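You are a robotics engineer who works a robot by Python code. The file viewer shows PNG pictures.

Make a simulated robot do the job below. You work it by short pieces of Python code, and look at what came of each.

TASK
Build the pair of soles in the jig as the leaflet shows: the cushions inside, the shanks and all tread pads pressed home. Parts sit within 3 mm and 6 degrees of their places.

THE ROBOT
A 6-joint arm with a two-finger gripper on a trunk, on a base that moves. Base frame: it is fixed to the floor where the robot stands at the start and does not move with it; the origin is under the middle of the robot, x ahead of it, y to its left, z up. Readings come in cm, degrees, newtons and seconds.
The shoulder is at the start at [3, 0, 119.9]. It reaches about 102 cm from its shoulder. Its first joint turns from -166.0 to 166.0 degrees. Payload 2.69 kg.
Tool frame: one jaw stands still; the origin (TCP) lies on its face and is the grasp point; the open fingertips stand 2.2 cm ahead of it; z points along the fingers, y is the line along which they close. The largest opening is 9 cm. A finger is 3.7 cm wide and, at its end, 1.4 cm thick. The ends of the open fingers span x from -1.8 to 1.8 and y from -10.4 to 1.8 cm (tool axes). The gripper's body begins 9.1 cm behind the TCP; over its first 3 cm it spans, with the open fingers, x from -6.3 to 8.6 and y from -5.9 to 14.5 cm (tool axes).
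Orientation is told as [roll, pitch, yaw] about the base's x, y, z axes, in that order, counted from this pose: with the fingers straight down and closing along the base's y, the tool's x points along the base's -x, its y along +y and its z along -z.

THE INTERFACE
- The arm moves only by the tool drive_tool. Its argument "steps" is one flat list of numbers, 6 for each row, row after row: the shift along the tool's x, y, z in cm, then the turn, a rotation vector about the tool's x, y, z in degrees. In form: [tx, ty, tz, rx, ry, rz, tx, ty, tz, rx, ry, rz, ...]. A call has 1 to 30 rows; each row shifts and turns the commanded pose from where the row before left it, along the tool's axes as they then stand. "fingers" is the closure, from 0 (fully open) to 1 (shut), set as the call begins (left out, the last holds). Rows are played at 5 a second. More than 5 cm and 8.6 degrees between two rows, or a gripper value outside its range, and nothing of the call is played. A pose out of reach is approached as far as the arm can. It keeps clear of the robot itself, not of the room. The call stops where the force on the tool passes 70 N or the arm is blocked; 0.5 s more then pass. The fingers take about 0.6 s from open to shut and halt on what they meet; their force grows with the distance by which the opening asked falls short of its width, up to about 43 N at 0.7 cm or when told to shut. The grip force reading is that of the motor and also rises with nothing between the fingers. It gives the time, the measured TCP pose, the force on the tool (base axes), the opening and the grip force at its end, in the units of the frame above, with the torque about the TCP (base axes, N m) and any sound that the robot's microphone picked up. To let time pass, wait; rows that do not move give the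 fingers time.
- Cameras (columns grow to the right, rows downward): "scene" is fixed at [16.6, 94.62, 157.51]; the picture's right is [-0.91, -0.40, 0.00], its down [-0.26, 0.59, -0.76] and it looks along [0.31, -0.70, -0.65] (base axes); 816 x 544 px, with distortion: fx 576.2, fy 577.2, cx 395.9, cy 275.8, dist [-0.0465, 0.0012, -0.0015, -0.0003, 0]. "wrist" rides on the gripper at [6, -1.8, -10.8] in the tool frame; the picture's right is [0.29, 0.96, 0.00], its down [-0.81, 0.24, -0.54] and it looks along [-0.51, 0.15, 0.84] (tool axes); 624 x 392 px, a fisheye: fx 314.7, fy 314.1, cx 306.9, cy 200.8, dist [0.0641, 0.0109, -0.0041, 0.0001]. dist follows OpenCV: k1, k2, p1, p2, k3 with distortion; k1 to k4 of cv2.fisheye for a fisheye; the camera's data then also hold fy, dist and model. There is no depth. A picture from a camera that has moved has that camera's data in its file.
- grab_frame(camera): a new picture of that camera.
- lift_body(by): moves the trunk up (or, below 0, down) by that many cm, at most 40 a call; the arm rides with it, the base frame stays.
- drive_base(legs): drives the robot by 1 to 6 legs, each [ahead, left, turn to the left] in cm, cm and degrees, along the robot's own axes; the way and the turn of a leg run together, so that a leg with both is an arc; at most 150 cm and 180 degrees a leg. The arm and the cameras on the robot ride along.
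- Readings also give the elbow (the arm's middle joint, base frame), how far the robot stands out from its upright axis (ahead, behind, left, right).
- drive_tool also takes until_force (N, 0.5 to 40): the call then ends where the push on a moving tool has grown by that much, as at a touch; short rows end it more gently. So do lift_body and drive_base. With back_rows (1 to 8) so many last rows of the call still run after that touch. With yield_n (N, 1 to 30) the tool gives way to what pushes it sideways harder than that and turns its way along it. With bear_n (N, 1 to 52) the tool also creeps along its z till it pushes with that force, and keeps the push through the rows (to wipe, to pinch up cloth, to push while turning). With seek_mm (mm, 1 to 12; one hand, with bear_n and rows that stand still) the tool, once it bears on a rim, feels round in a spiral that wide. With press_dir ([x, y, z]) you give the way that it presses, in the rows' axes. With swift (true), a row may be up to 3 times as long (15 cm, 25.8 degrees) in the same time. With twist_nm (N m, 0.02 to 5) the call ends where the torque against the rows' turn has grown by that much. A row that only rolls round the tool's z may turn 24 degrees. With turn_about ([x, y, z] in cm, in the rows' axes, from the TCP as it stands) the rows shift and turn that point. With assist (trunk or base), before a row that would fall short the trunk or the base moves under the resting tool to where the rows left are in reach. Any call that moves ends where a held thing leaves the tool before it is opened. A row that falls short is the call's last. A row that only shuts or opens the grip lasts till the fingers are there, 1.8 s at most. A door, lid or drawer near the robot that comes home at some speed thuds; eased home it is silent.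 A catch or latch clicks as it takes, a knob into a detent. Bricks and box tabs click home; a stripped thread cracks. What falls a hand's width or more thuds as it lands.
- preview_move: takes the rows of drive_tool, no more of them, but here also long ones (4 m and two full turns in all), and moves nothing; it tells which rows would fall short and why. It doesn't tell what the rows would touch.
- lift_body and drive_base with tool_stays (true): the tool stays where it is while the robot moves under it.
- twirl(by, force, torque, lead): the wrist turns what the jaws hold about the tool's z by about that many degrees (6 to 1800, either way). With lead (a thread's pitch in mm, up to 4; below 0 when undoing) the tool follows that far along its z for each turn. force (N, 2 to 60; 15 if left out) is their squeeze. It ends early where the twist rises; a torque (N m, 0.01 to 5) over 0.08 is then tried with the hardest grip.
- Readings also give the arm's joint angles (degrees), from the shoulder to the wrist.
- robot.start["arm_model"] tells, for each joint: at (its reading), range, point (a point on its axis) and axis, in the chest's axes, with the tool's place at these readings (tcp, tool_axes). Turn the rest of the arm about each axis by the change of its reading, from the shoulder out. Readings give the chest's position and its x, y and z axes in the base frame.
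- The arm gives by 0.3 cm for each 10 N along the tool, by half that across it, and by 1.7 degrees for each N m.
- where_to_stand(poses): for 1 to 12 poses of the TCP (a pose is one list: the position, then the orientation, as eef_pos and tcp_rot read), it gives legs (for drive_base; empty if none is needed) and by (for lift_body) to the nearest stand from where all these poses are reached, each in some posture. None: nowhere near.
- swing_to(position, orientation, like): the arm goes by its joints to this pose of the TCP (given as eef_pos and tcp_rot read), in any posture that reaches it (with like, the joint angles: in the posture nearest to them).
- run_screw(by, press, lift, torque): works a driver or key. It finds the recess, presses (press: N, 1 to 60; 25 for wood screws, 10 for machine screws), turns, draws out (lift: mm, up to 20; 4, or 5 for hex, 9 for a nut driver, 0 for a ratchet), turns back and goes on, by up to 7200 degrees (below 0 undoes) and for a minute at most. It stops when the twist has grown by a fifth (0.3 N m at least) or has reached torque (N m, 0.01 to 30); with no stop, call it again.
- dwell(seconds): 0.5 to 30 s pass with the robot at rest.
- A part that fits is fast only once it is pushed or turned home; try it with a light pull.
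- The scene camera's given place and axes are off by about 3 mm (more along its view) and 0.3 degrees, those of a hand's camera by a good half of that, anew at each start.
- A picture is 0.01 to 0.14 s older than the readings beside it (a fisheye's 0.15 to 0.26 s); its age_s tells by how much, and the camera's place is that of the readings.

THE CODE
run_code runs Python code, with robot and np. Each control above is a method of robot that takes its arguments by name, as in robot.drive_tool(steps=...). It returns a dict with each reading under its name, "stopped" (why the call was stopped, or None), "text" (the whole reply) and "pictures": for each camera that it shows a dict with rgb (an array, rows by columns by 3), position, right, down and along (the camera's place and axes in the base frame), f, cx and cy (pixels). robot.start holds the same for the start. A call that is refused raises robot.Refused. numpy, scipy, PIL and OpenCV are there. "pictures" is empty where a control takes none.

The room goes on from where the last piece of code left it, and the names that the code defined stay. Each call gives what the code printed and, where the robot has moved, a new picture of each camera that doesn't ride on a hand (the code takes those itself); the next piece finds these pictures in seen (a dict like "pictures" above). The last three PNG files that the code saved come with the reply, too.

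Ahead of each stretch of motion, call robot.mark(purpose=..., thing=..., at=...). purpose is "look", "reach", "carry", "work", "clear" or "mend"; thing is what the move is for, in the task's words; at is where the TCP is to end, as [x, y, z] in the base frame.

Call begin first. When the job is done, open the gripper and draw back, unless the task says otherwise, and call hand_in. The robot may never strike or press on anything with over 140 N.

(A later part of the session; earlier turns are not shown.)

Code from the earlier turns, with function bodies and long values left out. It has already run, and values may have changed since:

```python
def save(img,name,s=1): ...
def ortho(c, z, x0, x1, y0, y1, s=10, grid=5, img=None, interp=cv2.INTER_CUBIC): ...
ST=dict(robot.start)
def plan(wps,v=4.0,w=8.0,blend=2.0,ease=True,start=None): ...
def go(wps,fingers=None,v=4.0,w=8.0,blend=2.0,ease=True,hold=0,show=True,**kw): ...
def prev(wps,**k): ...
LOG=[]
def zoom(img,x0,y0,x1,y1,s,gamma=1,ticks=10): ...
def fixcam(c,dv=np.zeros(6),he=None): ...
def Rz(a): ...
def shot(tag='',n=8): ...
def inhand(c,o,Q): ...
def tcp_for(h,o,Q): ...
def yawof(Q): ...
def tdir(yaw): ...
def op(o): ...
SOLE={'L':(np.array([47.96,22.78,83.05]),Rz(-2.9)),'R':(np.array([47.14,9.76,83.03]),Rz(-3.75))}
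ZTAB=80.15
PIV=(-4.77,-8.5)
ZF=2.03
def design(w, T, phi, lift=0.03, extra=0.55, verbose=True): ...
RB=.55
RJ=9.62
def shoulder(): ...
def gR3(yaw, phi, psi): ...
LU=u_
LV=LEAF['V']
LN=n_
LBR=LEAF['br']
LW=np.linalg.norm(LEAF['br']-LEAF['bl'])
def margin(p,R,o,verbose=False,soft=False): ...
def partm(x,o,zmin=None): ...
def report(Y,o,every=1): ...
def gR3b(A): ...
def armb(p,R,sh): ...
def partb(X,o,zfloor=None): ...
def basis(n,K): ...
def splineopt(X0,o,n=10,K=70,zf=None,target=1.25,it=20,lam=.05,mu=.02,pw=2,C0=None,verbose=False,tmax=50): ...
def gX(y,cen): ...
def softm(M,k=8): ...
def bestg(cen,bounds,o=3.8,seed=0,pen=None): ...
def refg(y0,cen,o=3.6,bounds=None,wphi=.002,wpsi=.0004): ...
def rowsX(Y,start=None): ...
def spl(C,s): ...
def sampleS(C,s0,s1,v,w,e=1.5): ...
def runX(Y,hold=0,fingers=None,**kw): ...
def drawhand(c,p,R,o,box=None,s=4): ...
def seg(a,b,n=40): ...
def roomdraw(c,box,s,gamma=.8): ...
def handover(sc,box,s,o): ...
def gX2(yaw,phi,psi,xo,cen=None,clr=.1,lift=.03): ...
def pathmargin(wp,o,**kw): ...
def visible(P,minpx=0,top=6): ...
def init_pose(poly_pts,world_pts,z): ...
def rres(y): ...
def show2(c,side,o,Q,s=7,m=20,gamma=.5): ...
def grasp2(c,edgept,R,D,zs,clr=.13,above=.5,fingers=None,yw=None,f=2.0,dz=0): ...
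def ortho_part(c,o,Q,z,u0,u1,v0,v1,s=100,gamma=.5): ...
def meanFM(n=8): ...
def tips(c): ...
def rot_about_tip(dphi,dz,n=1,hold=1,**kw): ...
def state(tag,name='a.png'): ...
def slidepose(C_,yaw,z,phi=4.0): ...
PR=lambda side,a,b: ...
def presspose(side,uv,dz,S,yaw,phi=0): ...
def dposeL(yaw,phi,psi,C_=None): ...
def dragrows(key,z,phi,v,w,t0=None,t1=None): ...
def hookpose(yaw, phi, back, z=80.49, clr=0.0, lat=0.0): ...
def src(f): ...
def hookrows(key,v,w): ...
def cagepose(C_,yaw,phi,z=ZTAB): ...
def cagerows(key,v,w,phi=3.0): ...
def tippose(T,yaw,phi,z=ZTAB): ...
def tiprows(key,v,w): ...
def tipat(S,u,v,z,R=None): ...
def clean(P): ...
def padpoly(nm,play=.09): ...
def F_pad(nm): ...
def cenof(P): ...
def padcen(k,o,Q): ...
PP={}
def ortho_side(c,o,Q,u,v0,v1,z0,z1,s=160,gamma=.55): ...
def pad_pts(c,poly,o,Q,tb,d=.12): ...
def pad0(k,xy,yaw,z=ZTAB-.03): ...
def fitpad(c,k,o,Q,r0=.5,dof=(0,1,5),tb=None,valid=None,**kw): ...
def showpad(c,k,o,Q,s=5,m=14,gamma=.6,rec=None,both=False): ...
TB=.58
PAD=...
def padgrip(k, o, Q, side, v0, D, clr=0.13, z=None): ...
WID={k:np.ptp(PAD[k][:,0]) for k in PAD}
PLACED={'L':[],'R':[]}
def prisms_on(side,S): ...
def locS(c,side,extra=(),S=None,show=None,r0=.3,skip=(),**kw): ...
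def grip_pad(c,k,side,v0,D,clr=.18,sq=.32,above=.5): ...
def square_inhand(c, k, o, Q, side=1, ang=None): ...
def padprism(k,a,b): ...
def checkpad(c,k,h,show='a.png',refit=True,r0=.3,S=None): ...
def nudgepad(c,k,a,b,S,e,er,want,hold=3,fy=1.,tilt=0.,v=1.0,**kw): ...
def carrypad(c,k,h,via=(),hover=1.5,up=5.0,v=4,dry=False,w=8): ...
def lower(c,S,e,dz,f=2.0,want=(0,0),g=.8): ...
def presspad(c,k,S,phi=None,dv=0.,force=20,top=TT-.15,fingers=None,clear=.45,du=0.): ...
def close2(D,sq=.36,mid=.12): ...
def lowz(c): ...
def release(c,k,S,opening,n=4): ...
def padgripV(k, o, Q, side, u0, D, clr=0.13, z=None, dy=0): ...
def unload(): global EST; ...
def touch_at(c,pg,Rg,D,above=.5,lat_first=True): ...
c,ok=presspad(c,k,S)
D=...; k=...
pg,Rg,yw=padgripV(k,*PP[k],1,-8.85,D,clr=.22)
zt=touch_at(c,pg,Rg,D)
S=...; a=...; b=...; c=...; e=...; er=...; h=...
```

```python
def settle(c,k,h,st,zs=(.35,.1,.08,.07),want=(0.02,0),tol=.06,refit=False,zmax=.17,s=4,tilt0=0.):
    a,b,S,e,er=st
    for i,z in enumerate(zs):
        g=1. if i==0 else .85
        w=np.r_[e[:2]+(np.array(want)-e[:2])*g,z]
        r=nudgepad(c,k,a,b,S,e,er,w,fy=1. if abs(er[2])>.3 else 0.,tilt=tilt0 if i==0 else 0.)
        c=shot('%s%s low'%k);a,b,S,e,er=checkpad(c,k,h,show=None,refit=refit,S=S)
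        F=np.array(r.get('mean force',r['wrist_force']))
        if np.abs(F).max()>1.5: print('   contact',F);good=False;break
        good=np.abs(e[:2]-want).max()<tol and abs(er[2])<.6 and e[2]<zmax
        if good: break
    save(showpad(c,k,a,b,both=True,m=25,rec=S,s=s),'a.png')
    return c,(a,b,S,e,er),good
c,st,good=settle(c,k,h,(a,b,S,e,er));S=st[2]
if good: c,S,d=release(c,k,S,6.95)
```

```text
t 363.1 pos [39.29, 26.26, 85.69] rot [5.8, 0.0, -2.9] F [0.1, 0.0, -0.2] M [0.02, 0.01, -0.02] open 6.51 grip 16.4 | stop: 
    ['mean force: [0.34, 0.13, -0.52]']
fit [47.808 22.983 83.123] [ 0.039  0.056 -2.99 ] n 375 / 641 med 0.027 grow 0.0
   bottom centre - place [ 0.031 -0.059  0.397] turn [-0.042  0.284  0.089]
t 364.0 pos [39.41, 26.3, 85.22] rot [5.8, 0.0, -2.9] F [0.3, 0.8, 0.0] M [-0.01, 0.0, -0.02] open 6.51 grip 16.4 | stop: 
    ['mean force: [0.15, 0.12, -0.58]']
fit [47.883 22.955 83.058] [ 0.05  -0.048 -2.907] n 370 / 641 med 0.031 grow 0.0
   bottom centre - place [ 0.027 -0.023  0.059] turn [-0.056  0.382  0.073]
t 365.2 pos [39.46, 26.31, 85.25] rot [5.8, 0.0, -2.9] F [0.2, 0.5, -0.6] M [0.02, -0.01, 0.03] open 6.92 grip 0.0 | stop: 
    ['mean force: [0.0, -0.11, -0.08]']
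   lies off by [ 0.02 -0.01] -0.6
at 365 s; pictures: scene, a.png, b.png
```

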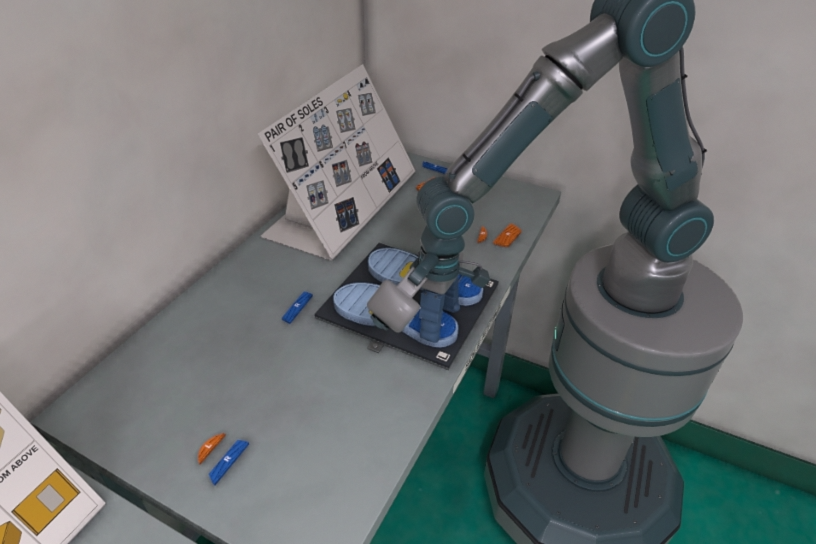

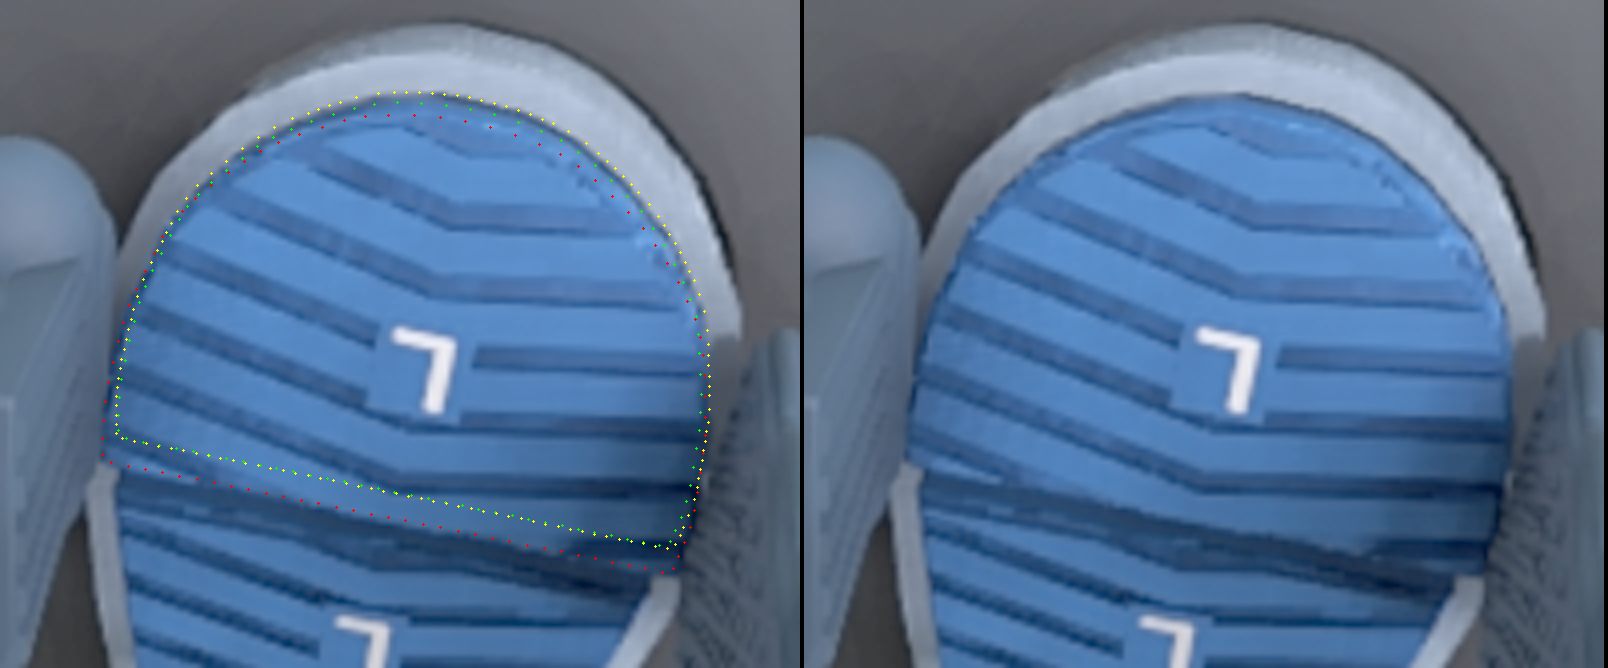

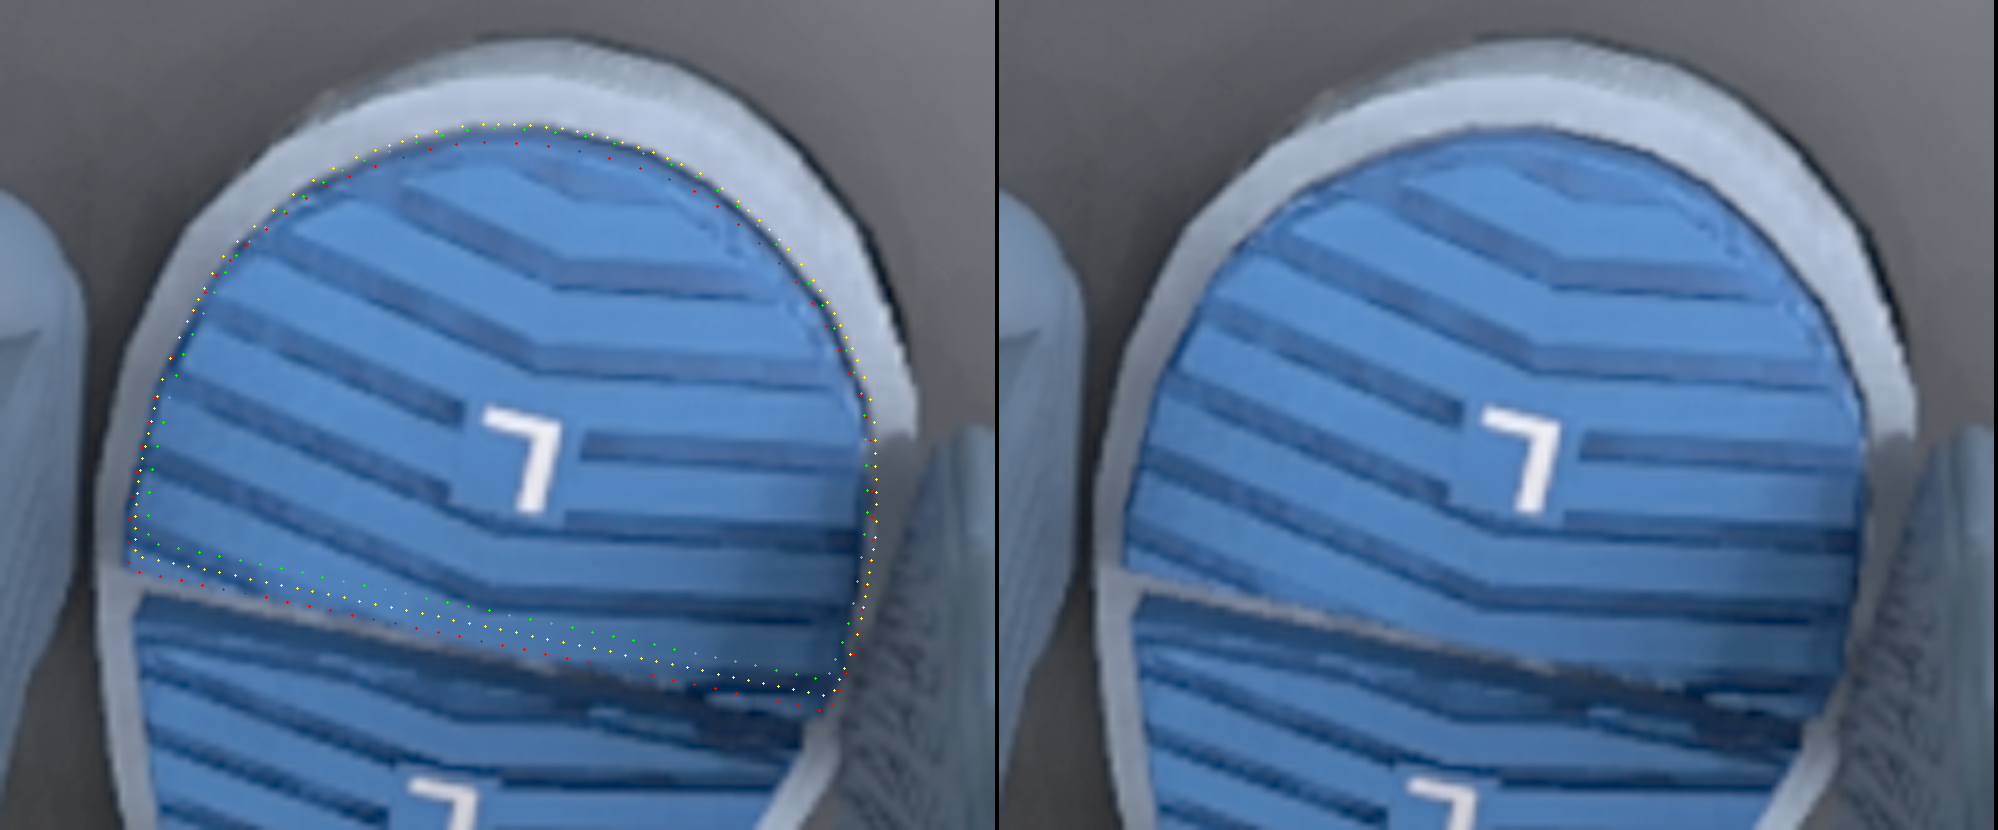

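```python
c,ok=presspad(c,k,S)
if ok: PLACED['L'].append('heel')
print(LBR,LU,LV,LN,LW)
k=('s1','L')
for i in (37,39,40,41,46):
    try:
        c_=fixcam(LOG[i]);o,Q=pad0(k,(73.5,-35.5),70);o,Q=fitpad(c_,k,o,Q);print(i,padcen(k,o,Q).round(2))
    except Exception as ex: print(i,'fail')
ims=[(255*(ortho(fixcam(LOG[i]),80.7,66,80,-42,-30,32,2)/255.)**.7).astype(np.uint8) for i in (37,39,41,46,36)]
save(np.hstack(ims),'a.png')
```

```text
t 366.9 pos [38.43, 22.84, 86.38] rot [5.8, 0.0, -2.9] F [-1.0, -0.4, 0.0] M [0.04, 0.02, -0.03] open 6.92 grip 0.1 | stop: 
t 368.5 pos [38.55, 22.88, 85.56] rot [6.0, 0.0, -2.9] F [-2.9, -2.7, 19.9] M [0.02, 0.02, -0.02] open 6.92 grip 0.0 | stop: 
    ['mean force: [-1.99, -1.37, 13.99]', 'heard: snap']
   tip in sole frame [-9.37 -0.32  0.43] SNAP
[ 65.308 -30.635  80.172] [-0.05  -0.999  0.   ] [ 0.495 -0.026  0.868] [-0.867  0.044  0.496] 42.15334387685038
fit [ 73.887 -35.335  80.7  ] [ 0.     0.    70.068] n 125 / 173 med 0.012 grow 0.0
37 [ 73.89 -35.33  80.7 ]
fit [ 73.838 -35.577  80.7  ] [ 0.     0.    69.849] n 173 / 173 med 0.028 grow 0.0
39 [ 73.84 -35.58  80.7 ]
fit [ 73.817 -35.644  80.7  ] [ 0.     0.    70.065] n 68 / 173 med 0.009 grow 0.0
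40 [ 73.82 -35.64  80.7 ]
fit [ 73.941 -35.598  80.7  ] [ 0.     0.    69.405] n 102 / 173 med 0.015 grow 0.0
41 [ 73.94 -35.6   80.7 ]
fit [ 73.941 -35.574  80.7  ] [ 0.     0.    70.293] n 173 / 173 med 0.03 grow 0.0
46 [ 73.94 -35.57  80.7 ]
at 369 s; pictures: scene, a.png
```

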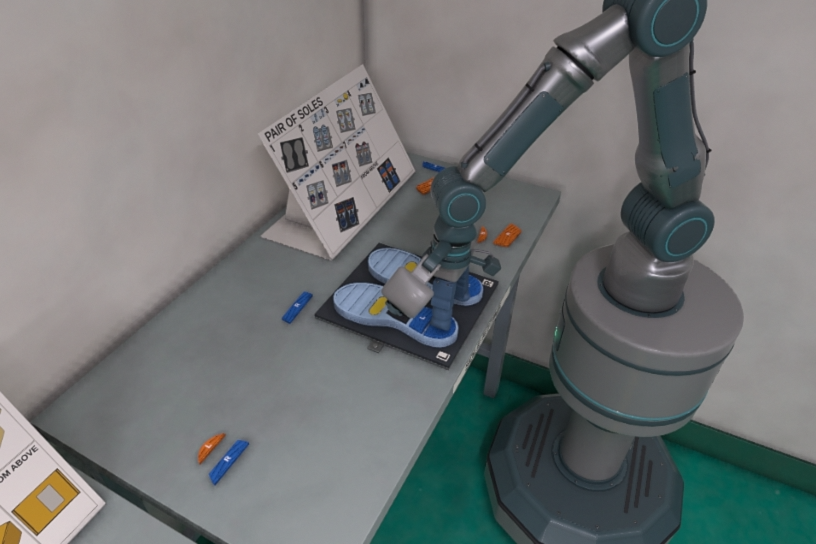

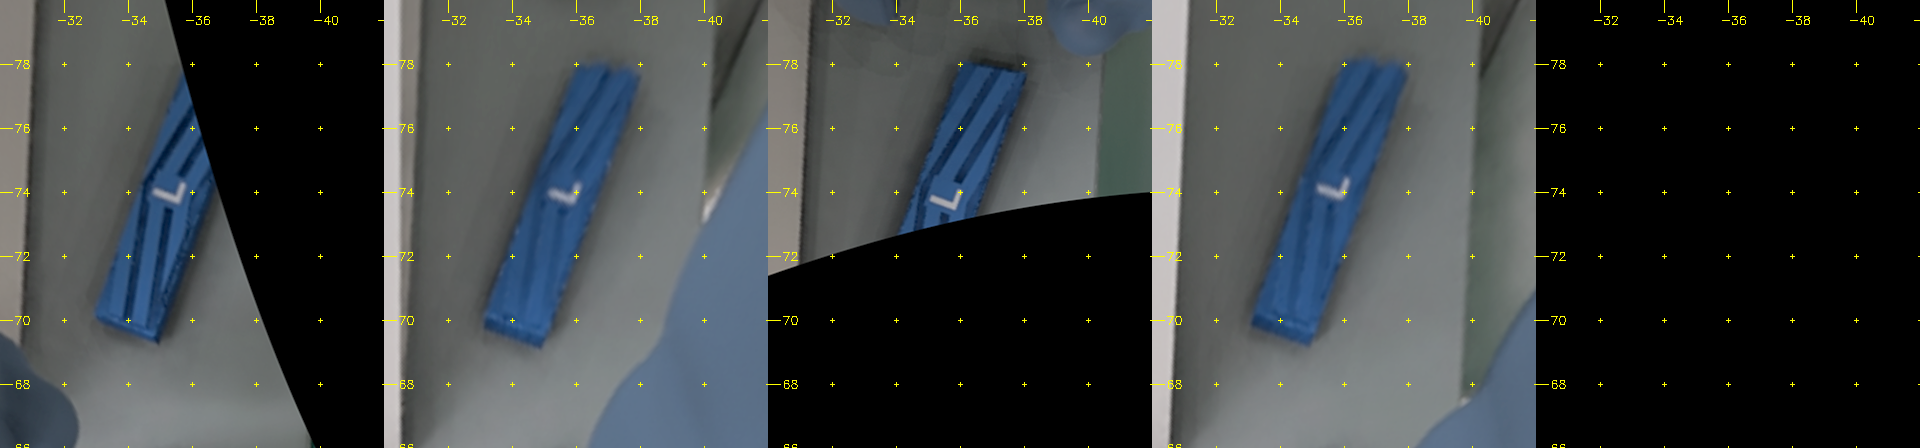

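```python
k=('s1','L');PP[k]=pad0(k,(73.9,-35.57),70.0);SH=shoulder()
o,Q=PP[k];print((o+np.c_[PAD[k],np.zeros(len(PAD[k]))]@Q.T)[[0,-1]],PAD[k][:,1].min(),PAD[k][:,1].max())
print('across, with lean')
for side in (1,-1):
  for v0 in (3.2,2.2,-.4,-3.5):
    best=[]
    for ph_ in (8,12,15):
        for psi in (-30,-15,0,15,25,35,45,55):
            u=PAD[k][:,0].max() if side>0 else PAD[k][:,0].min();yw=70-90*side;R=gR3(yw,ph_,psi)
            tip=o+Q@[u+side*.25,v0,0];tip[2]=ZTAB+.1;p=tip-R@[np.sign(psi)*1.5,0,ZF]
            best.append((round(margin(p,R,2.6),1),ph_,psi))
    print(side,v0,sorted(best)[::-1][:5])
print('hook')
fe=o+Q@[6.8,-4.68,0];print(fe)
for yw in (55,62,70,79,88):
    for ph_ in (-22,-27,-32):
        p,R=hookpose(yw,ph_,fe,z=ZTAB,clr=.3);print(yw,ph_,p.round(1),end=' ');margin(p,R,.3,True)
for kk,side,v0s in [(('ball','L'),-1,(-.5,1,2)),(('ball','L'),1,(1.9,)),(('ball','R'),-1,(.5,))]:
  for v0 in v0s:
    for ph_ in (7,9.5):
        D=design(WID[kk],.6,ph_,extra=.7,verbose=False);p,R,yw=padgrip(kk,*PP[kk],side,v0,D,clr=.2);print(kk,side,v0,ph_,p.round(1),round(yw),end=' ');margin(p,R,D['pre'],True)
```

```text
[[ 70.221 -33.181  80.7  ]
 [ 78.043 -36.027  80.7  ]] -4.812601705024707 3.8363991689060004
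across, with lean
1 3.2 [(np.float64(0.3), 15, 35), (np.float64(0.2), 15, 45), (np.float64(0.2), 15, 25), (np.float64(0.0), 15, 55), (np.float64(0.0), 12, 35)]
1 2.2 [(np.float64(0.4), 15, 35), (np.float64(0.3), 12, 35), (np.float64(0.2), 15, 45), (np.float64(-0.0), 15, 55), (np.float64(-0.0), 12, 45)]
1 -0.4 [(np.float64(0.9), 15, 45), (np.float64(0.5), 12, 55), (np.float64(0.3), 15, 55), (np.float64(0.2), 12, 45), (np.float64(-0.0), 8, 55)]
1 -3.5 [(np.float64(-0.1), 8, 0), (np.float64(-0.2), 15, 55), (np.float64(-0.2), 15, 45), (np.float64(-0.2), 15, 35), (np.float64(-0.2), 15, 25)]
-1 3.2 [(np.float64(-0.2), 15, -30), (np.float64(-0.8), 12, -30), (np.float64(-1.0), 15, -15), (np.float64(-1.6), 15, 0), (np.float64(-1.7), 12, -15)]
-1 2.2 [(np.float64(-0.3), 15, -30), (np.float64(-1.1), 12, -30), (np.float64(-1.3), 15, -15), (np.float64(-1.9), 15, 0), (np.float64(-2.0), 12, -15)]
-1 -0.4 [(np.float64(-1.1), 15, -30), (np.float64(-1.8), 12, -30), (np.float64(-2.1), 15, -15), (np.float64(-2.7), 15, 0), (np.float64(-2.8), 12, -15)]
-1 -3.5 [(np.float64(-2.0), 15, -30), (np.float64(-2.7), 12, -30), (np.float64(-3.0), 15, -15), (np.float64(-3.6), 15, 0), (np.float64(-3.7), 12, -15)]
hook
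[ 77.886 -37.013  80.7  ]
55 -22 [ 78.8 -37.6  82.4] leaflet -0.2 (block), back 4.8 (mov), right 0.5 (cam), strut 0.9 (block), table 3.6 (block) reach 71.4
55 -27 [ 78.6 -37.5  82.4] leaflet -0.2 (block), back 5.5 (mov), right 1.2 (cam), strut 0.7 (block), table 2.2 (block) reach 69.3
55 -32 [ 78.5 -37.5  82.4] leaflet -0.2 (wrist), back 5.7 (mov), right 1.9 (cam), strut 0.4 (block), table 0.8 (block) reach 67.3
62 -22 [ 78.8 -37.5  82.4] leaflet -0.2 (block), back 4.8 (mov), right -0.0 (cam), strut 2.2 (block), table 3.6 (block) reach 71.2
62 -27 [ 78.7 -37.4  82.4] leaflet -0.2 (block), back 5.5 (mov), right 0.5 (cam), strut 2.0 (block), table 2.2 (block) reach 69.1
62 -32 [ 78.6 -37.4  82.4] leaflet -0.2 (block), back 5.7 (mov), right 1.0 (cam), strut 1.7 (block), table 0.8 (block) reach 67.1
70 -22 [ 78.9 -37.4  82.4] leaflet 0.8 (block), back 4.9 (mov), right -0.6 (cam), strut 3.6 (block), table 3.6 (block) reach 71.2
70 -27 [ 78.8 -37.3  82.4] leaflet 0.6 (box), back 5.6 (mov), right -0.2 (cam), strut 3.4 (block), table 2.2 (block) reach 69.1
70 -32 [ 78.6 -37.3  82.4] leaflet -0.0 (box), back 5.8 (mov), right 0.2 (cam), strut 3.1 (block), table 0.8 (block) reach 67.1
79 -22 [ 78.9 -37.2  82.4] leaflet 0.8 (box), back 5.0 (mov), right -1.0 (cam), strut 5.3 (block), table 3.6 (block) reach 71.4
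79 -27 [ 78.8 -37.2  82.4] leaflet 0.5 (box), back 5.8 (mov), right -0.8 (cam), strut 5.2 (block), table 2.2 (block) reach 69.3
79 -32 [ 78.6 -37.2  82.4] leaflet 0.4 (box), back 6.0 (mov), right -0.6 (cam), strut 5.1 (block), table 0.8 (block) reach 67.4
88 -22 [ 79.  -37.1  82.4] leaflet 1.4 (box), back 5.2 (mov), right -1.2 (cam), strut 7.6 (block), table 3.6 (block) reach 71.8
88 -27 [ 78.8 -37.   82.4] leaflet 1.4 (box), back 6.0 (mov), right -1.2 (cam), strut 7.5 (block), table 2.2 (block) reach 69.9
88 -32 [ 78.7 -37.   82.4] leaflet 1.4 (box), back 6.2 (mov), right -1.2 (cam), strut 7.5 (block), table 0.8 (block) reach 68.0
('ball', 'L') -1 -0.5 7 [ 61.1 -26.5  82.4] -113 leaflet 0.0 (block), back 14.8 (block), right 7.0 (block), strut 2.9 (fixed), table 9.0 (body) reach 56.9
('ball', 'L') -1 -0.5 9.5 [ 61.  -26.4  82.6] -113 leaflet 0.4 (block), back 15.4 (block), right 7.2 (block), strut 3.1 (fixed), table 8.9 (body) reach 55.8
('ball', 'L') -1 1 7 [ 60.5 -27.9  82.4] -113 leaflet 1.1 (block), back 15.3 (block), right 5.5 (block), strut 4.0 (fixed), table 9.0 (body) reach 56.9
('ball', 'L') -1 1 9.5 [ 60.4 -27.8  82.6] -113 leaflet 1.7 (block), back 15.9 (block), right 5.8 (block), strut 4.1 (fixed), table 8.9 (body) reach 55.8
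('ball', 'L') -1 2 7 [ 60.1 -28.8  82.4] -113 leaflet 2.1 (block), back 15.6 (block), right 4.6 (block), strut 4.7 (fixed), table 9.0 (body) reach 56.8
('ball', 'L') -1 2 9.5 [ 60.  -28.8  82.6] -113 leaflet 2.5 (block), back 16.2 (block), right 4.8 (block), strut 4.8 (fixed), table 8.9 (body) reach 55.7
('ball', 'L') 1 1.9 7 [ 57.  -27.4  82.4] 67 leaflet 1.6 (mov), back 23.1 (mov), right 6.2 (cam), strut 4.5 (mov), table 9.0 (body) reach 59.2
('ball', 'L') 1 1.9 9.5 [ 57.1 -27.4  82.6] 67 leaflet 1.7 (mov), back 22.5 (body), right 6.0 (cam), strut 4.5 (mov), table 8.9 (body) reach 60.3
('ball', 'R') -1 0.5 7 [ 33.8 -12.3  82.4] 79 leaflet 25.2 (mov), back 47.1 (mov), right 20.6 (cam), strut 23.5 (mov), table 9.0 (body) reach 32.9
('ball', 'R') -1 0.5 9.5 [ 33.9 -12.3  82.6] 79 leaflet 24.9 (mov), back 46.6 (body), right 20.5 (cam), strut 23.5 (mov), table 8.9 (body) reach 34.0
at 369 s; pictures: none, as the robot has not moved
```

```python
k=('s1','L');w=np.ptp(PAD[k][:,1]);print(w)
for ph_ in (10,12,14,16): D=design(w,.6,ph_,extra=.8)
o,Q=PP[k]
for ph_ in (11,13,15):
    D=design(w,.6,ph_,extra=.8,verbose=False)
    for dy in (-5,0,4):
        for u0 in (6.2,6.8,7.4):
            p,R,yw=padgripV(k,o,Q,1,u0,D,clr=.15,dy=dy);print(ph_,dy,u0,p.round(1),end=' ');margin(p,R,9,True)
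```

```text
8.649000873930706
{'w': 8.65, 'T': 0.6, 'phi': 10.0, 'o': 8.51, 'pre': 9.0, 'H': 2.26, 'Hpre': 2.06, 'hf': 0.29, 'tip': 0.26, 'ballb': 0.03}
{'w': 8.65, 'T': 0.6, 'phi': 12.0, 'o': 8.45, 'pre': 9.0, 'H': 2.59, 'Hpre': 2.39, 'hf': 0.42, 'tip': 0.6, 'ballb': 0.03}
{'w': 8.65, 'T': 0.6, 'phi': 14.0, 'o': 8.46, 'pre': 9.0, 'H': 2.89, 'Hpre': 2.71, 'hf': 0.49, 'tip': 0.92, 'ballb': 0.03}
{'w': 8.65, 'T': 0.6, 'phi': 16.0, 'o': 8.47, 'pre': 9.0, 'H': 3.19, 'Hpre': 3.04, 'hf': 0.56, 'tip': 1.24, 'ballb': 0.03}
11 -5 6.2 [ 69.9 -34.8  82.4] leaflet 0.1 (box), back 6.7 (mov), right -0.8 (cam), strut 8.3 (box), table 8.5 (body) reach 75.4
11 -5 6.8 [ 70.1 -34.2  82.4] leaflet -0.2 (box), back 6.5 (mov), right -0.2 (cam), strut 7.7 (box), table 8.5 (body) reach 75.4
11 -5 7.4 [ 70.3 -33.6  82.4] leaflet -0.2 (box), back 6.3 (mov), right 0.3 (cam), strut 7.2 (box), table 8.5 (body) reach 75.4
11 0 6.2 [ 69.9 -34.7  82.4] leaflet -0.2 (box), back 6.5 (mov), right -0.6 (cam), strut 8.1 (box), table 8.5 (body) reach 75.4
11 0 6.8 [ 70.1 -34.2  82.4] leaflet -0.2 (box), back 6.4 (mov), right 0.0 (cam), strut 7.5 (box), table 8.5 (body) reach 75.4
11 0 7.4 [ 70.3 -33.6  82.4] leaflet -0.2 (box), back 6.2 (mov), right 0.6 (cam), strut 7.0 (box), table 8.5 (body) reach 75.4
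11 4 6.2 [ 69.9 -34.7  82.4] leaflet -0.2 (box), back 6.5 (mov), right -0.3 (cam), strut 8.0 (box), table 8.5 (body) reach 75.4
11 4 6.8 [ 70.1 -34.2  82.4] leaflet -0.2 (box), back 6.3 (mov), right 0.2 (cam), strut 7.4 (box), table 8.5 (body) reach 75.4
11 4 7.4 [ 70.3 -33.6  82.4] leaflet -0.2 (box), back 6.1 (mov), right 0.8 (cam), strut 6.8 (box), table 8.5 (body) reach 75.3
13 -5 6.2 [ 70.  -34.8  82.7] leaflet 0.3 (box), back 6.6 (mov), right -1.0 (cam), strut 8.2 (block), table 8.6 (body) reach 76.4
13 -5 6.8 [ 70.2 -34.2  82.7] leaflet -0.1 (box), back 6.5 (mov), right -0.4 (cam), strut 7.9 (box), table 8.6 (body) reach 76.3
13 -5 7.4 [ 70.4 -33.7  82.7] leaflet -0.2 (box), back 6.3 (mov), right 0.2 (cam), strut 7.3 (box), table 8.6 (body) reach 76.3
13 0 6.2 [ 70.  -34.8  82.7] leaflet -0.0 (box), back 6.5 (mov), right -0.7 (cam), strut 8.3 (box), table 8.6 (body) reach 76.3
13 0 6.8 [ 70.2 -34.2  82.7] leaflet -0.2 (box), back 6.3 (mov), right -0.1 (cam), strut 7.7 (box), table 8.6 (body) reach 76.3
13 0 7.4 [ 70.4 -33.6  82.7] leaflet -0.2 (box), back 6.1 (mov), right 0.4 (cam), strut 7.1 (box), table 8.6 (body) reach 76.3
13 4 6.2 [ 70.  -34.7  82.7] leaflet -0.2 (box), back 6.4 (mov), right -0.4 (cam), strut 8.1 (box), table 8.6 (body) reach 76.3
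13 4 6.8 [ 70.2 -34.2  82.7] leaflet -0.2 (box), back 6.2 (mov), right 0.1 (cam), strut 7.5 (box), table 8.6 (body) reach 76.3
13 4 7.4 [ 70.4 -33.6  82.7] leaflet -0.2 (box), back 6.1 (mov), right 0.7 (cam), strut 7.0 (box), table 8.6 (body) reach 76.2
15 -5 6.2 [ 70.  -34.8  83. ] leaflet 0.5 (box), back 6.6 (mov), right -1.2 (cam), strut 8.1 (block), table 8.6 (body) reach 77.2
15 -5 6.8 [ 70.2 -34.3  83. ] leaflet 0.0 (box), back 6.4 (mov), right -0.6 (cam), strut 7.9 (block), table 8.6 (body) reach 77.2
15 -5 7.4 [ 70.4 -33.7  83. ] leaflet -0.2 (box), back 6.3 (mov), right -0.0 (cam), strut 7.5 (box), table 8.6 (body) reach 77.2
15 0 6.2 [ 70.  -34.8  83. ] leaflet 0.1 (box), back 6.5 (mov), right -0.9 (cam), strut 8.4 (fore), table 8.6 (body) reach 77.2
15 0 6.8 [ 70.2 -34.2  83. ] leaflet -0.2 (box), back 6.3 (mov), right -0.3 (cam), strut 7.8 (box), table 8.6 (body) reach 77.2
15 0 7.4 [ 70.4 -33.7  83. ] leaflet -0.2 (box), back 6.1 (mov), right 0.3 (cam), strut 7.3 (box), table 8.6 (body) reach 77.2
15 4 6.2 [ 70.  -34.8  83. ] leaflet -0.1 (box), back 6.4 (mov), right -0.5 (cam), strut 8.0 (fore), table 8.6 (body) reach 77.2
15 4 6.8 [ 70.2 -34.2  83. ] leaflet -0.2 (box), back 6.2 (mov), right 0.0 (cam), strut 7.6 (fore), table 8.6 (body) reach 77.1
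15 4 7.4 [ 70.4 -33.6  83. ] leaflet -0.2 (box), back 6.0 (mov), right 0.6 (cam), strut 7.1 (box), table 8.6 (body) reach 77.1
at 369 s; pictures: none, as the robot has not moved
```

```python
RN=.7
def nosec(o):
    y=-(o+RN);yb=-(o+RB);z=PIV[1]+np.sqrt(RJ**2-(yb-PIV[0])**2)+RB-RN;return y,z
def pinch(k,o,Q,v0,phi,psi,dy=0,clr=.2,opening=1.95,side=1):
    # lowest corner of the fixed tip on the table, beside the pad's long side
    u=PAD[k][:,0].max() if side>0 else PAD[k][:,0].min();yw=yawof(Q)-90*side+dy;R=gR3(yw,phi,psi)
    tip=o+Q@[u+side*(clr+.55*np.tan(np.radians(phi))),v0,0];tip[2]=ZTAB;p=tip-R@[np.sign(psi)*1.55,0,ZF]
    y,z=nosec(opening);n=p+R@[np.sign(psi)*1.1,y,z];return p,R,n[2]-RN-ZTAB,Q.T@(n-o)
k=('s1','L');o,Q=PP[k];res=[]
for v0 in (-1.5,-.5,.5,1.5,2.5):
    for psi in (30,35,40,45,50):
        for ph_ in (12,14,16,18):
            for dy in (-8,0,8):
                p,R,nb,nl=pinch(k,o,Q,v0,ph_,psi,dy);res.append((round(float(margin(p,R,2.7)),2),v0,psi,ph_,dy,round(float(nb),2)))
res.sort(reverse=True)
for r_ in res[:14]: print(r_)
print()
for r_ in [x for x in res if x[4]==0][:10]:
    print(r_,end=' ');p,R,nb,nl=pinch(k,o,Q,r_[1],r_[3],r_[2],0);margin(p,R,2.7,True)
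```

```text
(1.65, -0.5, 45, 14, 8, 0.08)
(1.54, 0.5, 40, 14, 8, 0.09)
(1.46, 0.5, 45, 16, 8, 0.01)
(1.46, -0.5, 50, 12, 8, 0.13)
(1.41, -0.5, 50, 14, 8, 0.06)
(1.41, -1.5, 50, 14, 8, 0.06)
(1.4, 0.5, 45, 14, 8, 0.08)
(1.34, 0.5, 40, 18, 0, -0.07)
(1.33, -0.5, 45, 12, 8, 0.15)
(1.3, 0.5, 50, 14, 8, 0.06)
(1.3, 0.5, 40, 16, 8, 0.01)
(1.3, -0.5, 45, 18, 0, -0.07)
(1.29, 1.5, 35, 16, 8, 0.01)
(1.28, 0.5, 40, 12, 8, 0.17)

(1.34, 0.5, 40, 18, 0, -0.07) leaflet 1.3 (block), back 11.8 (fixed), right 1.9 (mov), strut 2.1 (block), table 3.2 (cam) reach 59.9
(1.3, -0.5, 45, 18, 0, -0.07) leaflet 1.3 (block), back 11.0 (fixed), right 1.8 (mov), strut 2.1 (block), table 2.1 (cam) reach 59.2
(1.22, 0.5, 45, 18, 0, -0.07) leaflet 1.2 (fixed), back 11.9 (fixed), right 2.1 (mov), strut 2.9 (block), table 2.1 (cam) reach 58.2
(1.16, -0.5, 50, 16, 0, -0.0) leaflet 1.2 (fixed), back 11.2 (fixed), right 2.3 (mov), strut 2.3 (block), table 1.3 (cam) reach 57.3
(1.11, -0.5, 50, 18, 0, -0.07) leaflet 1.4 (fixed), back 11.2 (fixed), right 2.0 (mov), strut 2.7 (block), table 1.1 (cam) reach 57.7
(1.08, 1.5, 35, 18, 0, -0.08) leaflet 1.1 (fixed), back 12.6 (fixed), right 1.9 (body), strut 2.1 (block), table 4.1 (cam) reach 60.7
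(1.05, 0.5, 50, 18, 0, -0.07) leaflet 1.1 (fixed), back 12.1 (fixed), right 2.3 (mov), strut 3.5 (block), table 1.1 (cam) reach 56.7
(1.05, -1.5, 50, 18, 0, -0.07) leaflet 1.1 (block), back 10.2 (fixed), right 1.7 (mov), strut 1.9 (block), table 1.1 (cam) reach 58.7
(0.99, 0.5, 45, 16, 0, 0.01) leaflet 1.0 (fixed), back 11.9 (fixed), right 2.4 (mov), strut 2.5 (block), table 2.3 (cam) reach 57.9
(0.99, 0.5, 40, 16, 0, 0.01) leaflet 1.0 (block), back 11.8 (fixed), right 2.2 (mov), strut 1.7 (block), table 3.3 (cam) reach 59.6
at 369 s; pictures: none, as the robot has not moved
```

```python
k=('ball','R');D=design(WID[k],.6,9,extra=.8)
pg,Rg,yw=padgrip(k,*PP[k],-1,.55,D,clr=.25);print(pg,yw);margin(pg,Rg,D['pre'],True)
p0,R0_=unload()
wp=[(p0+[0,0,3.2],R0_),(pg+[1,6,5.0],Rg),(pg+[0,0,2.2],Rg)];prev(wp+[(pg,Rg)],v=4.5);print(pathmargin(wp,D['pre'],v=4.5))
rows=plan(wp+[(pg,Rg)],v=4.5);r=robot.preview_move(steps=[float(x) for x in rows.ravel()])
if 'every row is in reach' in r['text']:
    robot.mark(purpose='reach',thing='R ball tread pad',at=[float(x) for x in pg.round(1)])
    go(wp,fingers=op(D['pre']),v=4.5,blend=2,hold=4)
    c=shot('ballR hover');tips(c)
    o,Q=fitpad(c,k,*PP[k],valid=None);print(padcen(k,o,Q)-padcen(k,*PP[k]));PP[k]=(o,Q)
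    save(zoom(c['rgb'],0,0,624,392,2,.6,0),'w.png');save(showpad(c,k,o,Q,both=True),'a.png')
```

```text
{'w': 3.39, 'T': 0.6, 'phi': 9.0, 'o': 3.34, 'pre': 4.14, 'H': 2.26, 'Hpre': 2.39, 'hf': 0.26, 'tip': 0.25, 'ballb': 0.03}
[ 33.806 -12.209  82.54 ] 78.85584289921303
leaflet 25.0 (mov), back 46.7 (body), right 20.6 (cam), strut 23.5 (mov), table 8.9 (body) reach 33.7
15 every row is in reach
[9. 9. 9. 9. 9. 9. 9. 9. 9. 9. 9. 9. 9. 9.]
t 372.9 pos [33.67, -12.08, 84.68] rot [9.0, -0.2, 78.7] F [0.5, 0.3, -0.3] M [0.0, 0.0, -0.02] open 4.11 grip 0.0 | stop: 
    ['mean force: [0.11, -0.25, 0.02]']
[ 33.61 -12.03  84.67  78.69   8.91   0.17] ball bottom 82.3 fixed 82.67
fit [ 35.592 -12.347  80.7  ] [  0.      0.    -10.985] n 184 / 184 med 0.035 grow 0.0
[0.086 0.17  0.   ]
at 373 s; pictures: scene, w.png, a.png
```

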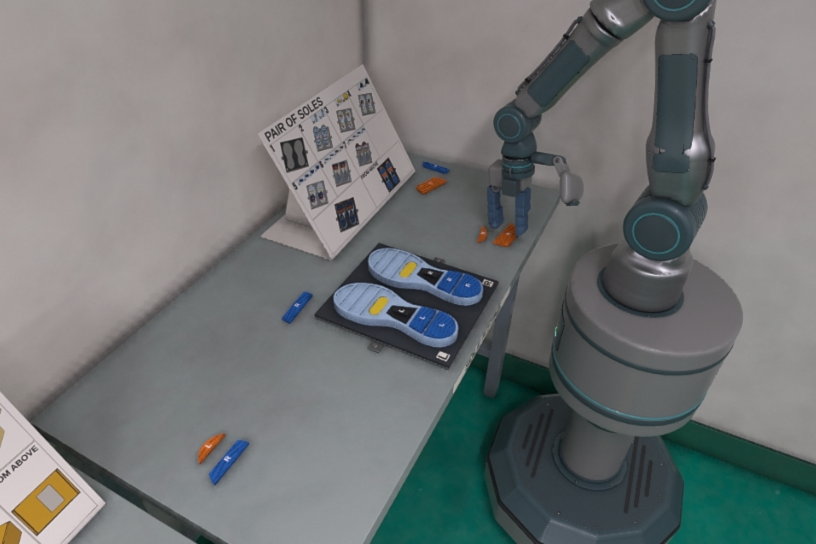

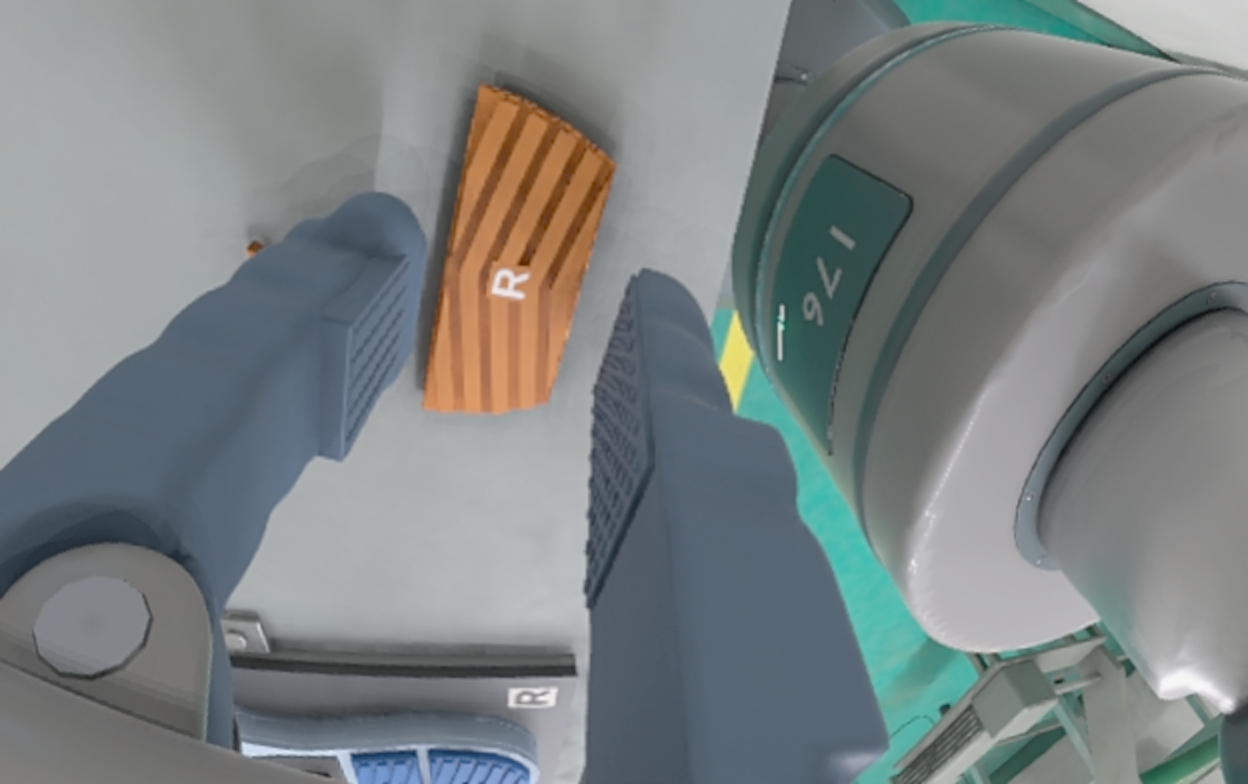

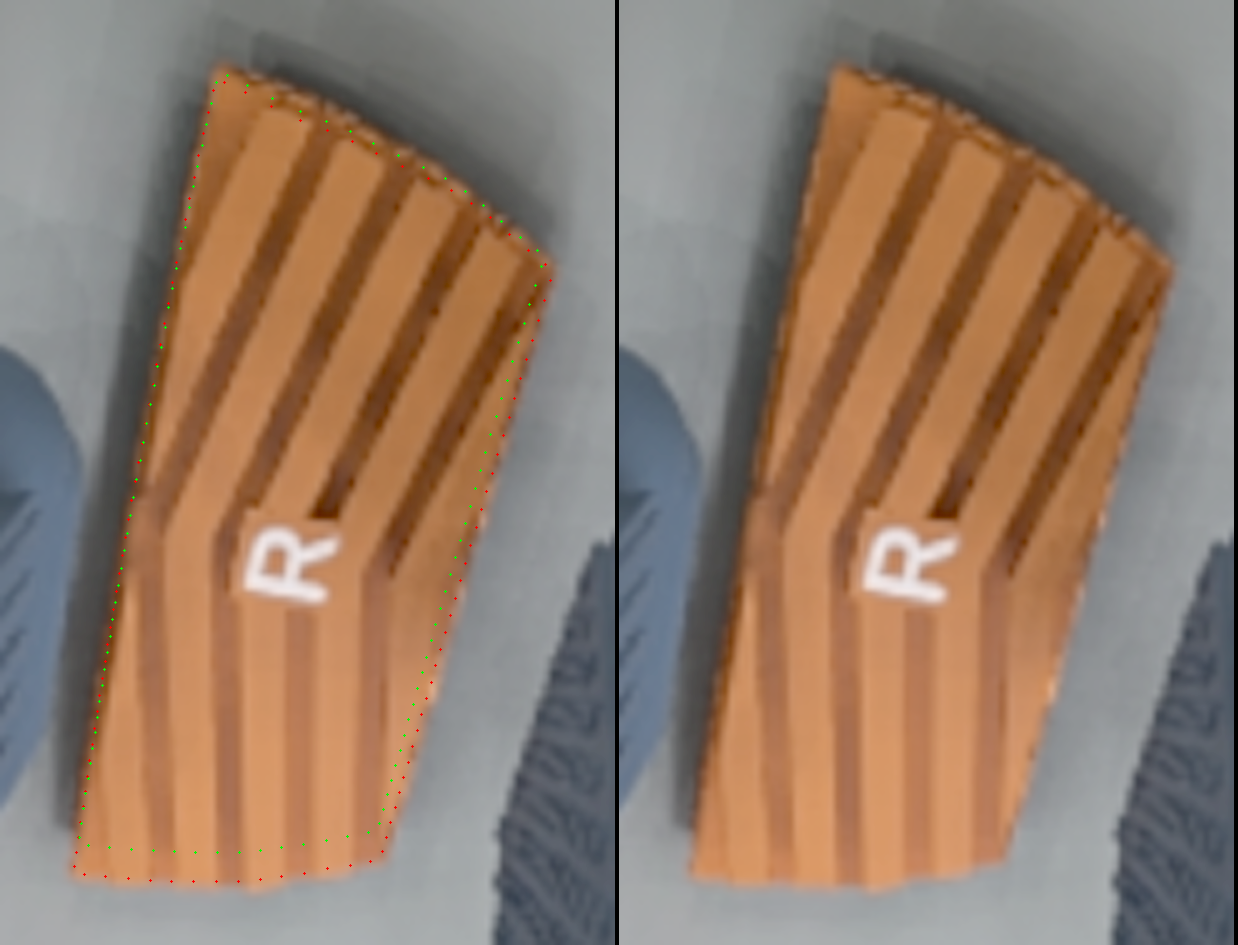

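```python
pg,Rg,yw=padgrip(k,*PP[k],-1,.35,D,clr=.27)
zt=touch_at(c,pg,Rg,D)
if abs(zt-ZTAB)<.22:
    r=close2(D,sq=.36,mid=.13)
    c=shot('ballR grip');tips(c);o,Q=PP[k]
    o,Q=fitpad(c,k,np.r_[(o+tdir(yw)*.25)[:2],lowz(c)+TB],Q,r0=.3);o,Q=square_inhand(c,k,o,Q,side=-1);h=inhand(c,o,Q);print(h[0])
    save(showpad(c,k,o,Q,both=True,m=25,s=4),'c.png')
    if ST['grip_force']>12 and abs(ST['opening']-3.29)<.1:
        SOLE['R']=(np.array([47.0,9.85,83.03]),Rz(-3.8))
        pT,RT=tcp_for(h,SOLE['R'][0]+[0,0,TB],SOLE['R'][1])
        robot.mark(purpose='carry',thing='R ball tread pad',at=[float(x) for x in pT.round(1)])
        carrypad(c,k,h,up=5.8,hover=1.6)
        c=shot('ballR over');tips(c)
        a,b,S,e,er=checkpad(c,k,h,r0=.5,refit=True)
        save(showpad(c,k,a,b,both=True,m=25,rec=S,s=4),'b.png')
```

```text
t 375.2 pos [33.86, -12.51, 82.48] rot [8.7, 0.1, 79.3] F [0.0, -1.0, -1.0] M [0.0, -0.02, -0.05] open 4.11 grip 0.0 | stop: stopped in row 8: the force on the tool changed by as much as was aske
   touch at 80.09
t 375.8 pos [34.0, -12.36, 82.46] rot [8.7, 0.2, 79.1] F [0.0, -0.8, 2.2] M [0.02, -0.08, 0.0] open 3.41 grip 0.1 | stop: 
    ['mean force: [0.01, -0.8, 2.05]']
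t 376.8 pos [34.0, -12.31, 82.4] rot [8.8, 0.3, 79.2] F [0.5, -0.4, 3.3] M [-0.01, -0.02, 0.01] open 3.22 grip 16.1 | stop: 
    ['mean force: [0.9, 0.33, 2.75]']
[ 33.99 -12.38  82.38  79.19   8.81  -0.35] ball bottom 80.19 fixed 80.37
fit [ 35.549 -12.557  80.773] [  0.      0.    -11.156] n 106 / 184 med 0.035 grow 0.0
fit [ 35.539 -12.558  80.773] [  0.      0.    -10.814] n 105 / 184 med 0.035 grow 0.0
[0.455 1.831 1.908]
11 every row is in reach
[49.1 10.2 86.8 86.2  8.8 -0.4] margins [9. 9. 9. 9. 9. 9. 9. 9. 9. 9. 9.]
t 380.6 pos [49.04, 10.05, 86.8] rot [8.8, 0.4, 85.9] F [-0.4, -0.1, -0.6] M [-0.01, -0.04, -0.01] open 3.22 grip 16.6 | stop: 
    ['mean force: [0.02, 0.09, -0.43]']
[48.98 10.05 86.79 85.9   8.79 -0.44] ball bottom 84.61 fixed 84.78
   shift in hand [-0.01  0.06  0.  ]
fit [46.984  9.82  82.989] [-0.057  0.052 -3.657] n 158 / 557 med 0.015 grow 0.0
   bottom centre - place [-0.132 -0.069  1.622] turn [-0.03  -0.066 -0.445]
at 381 s; pictures: scene, c.png, a.png, b.png
```

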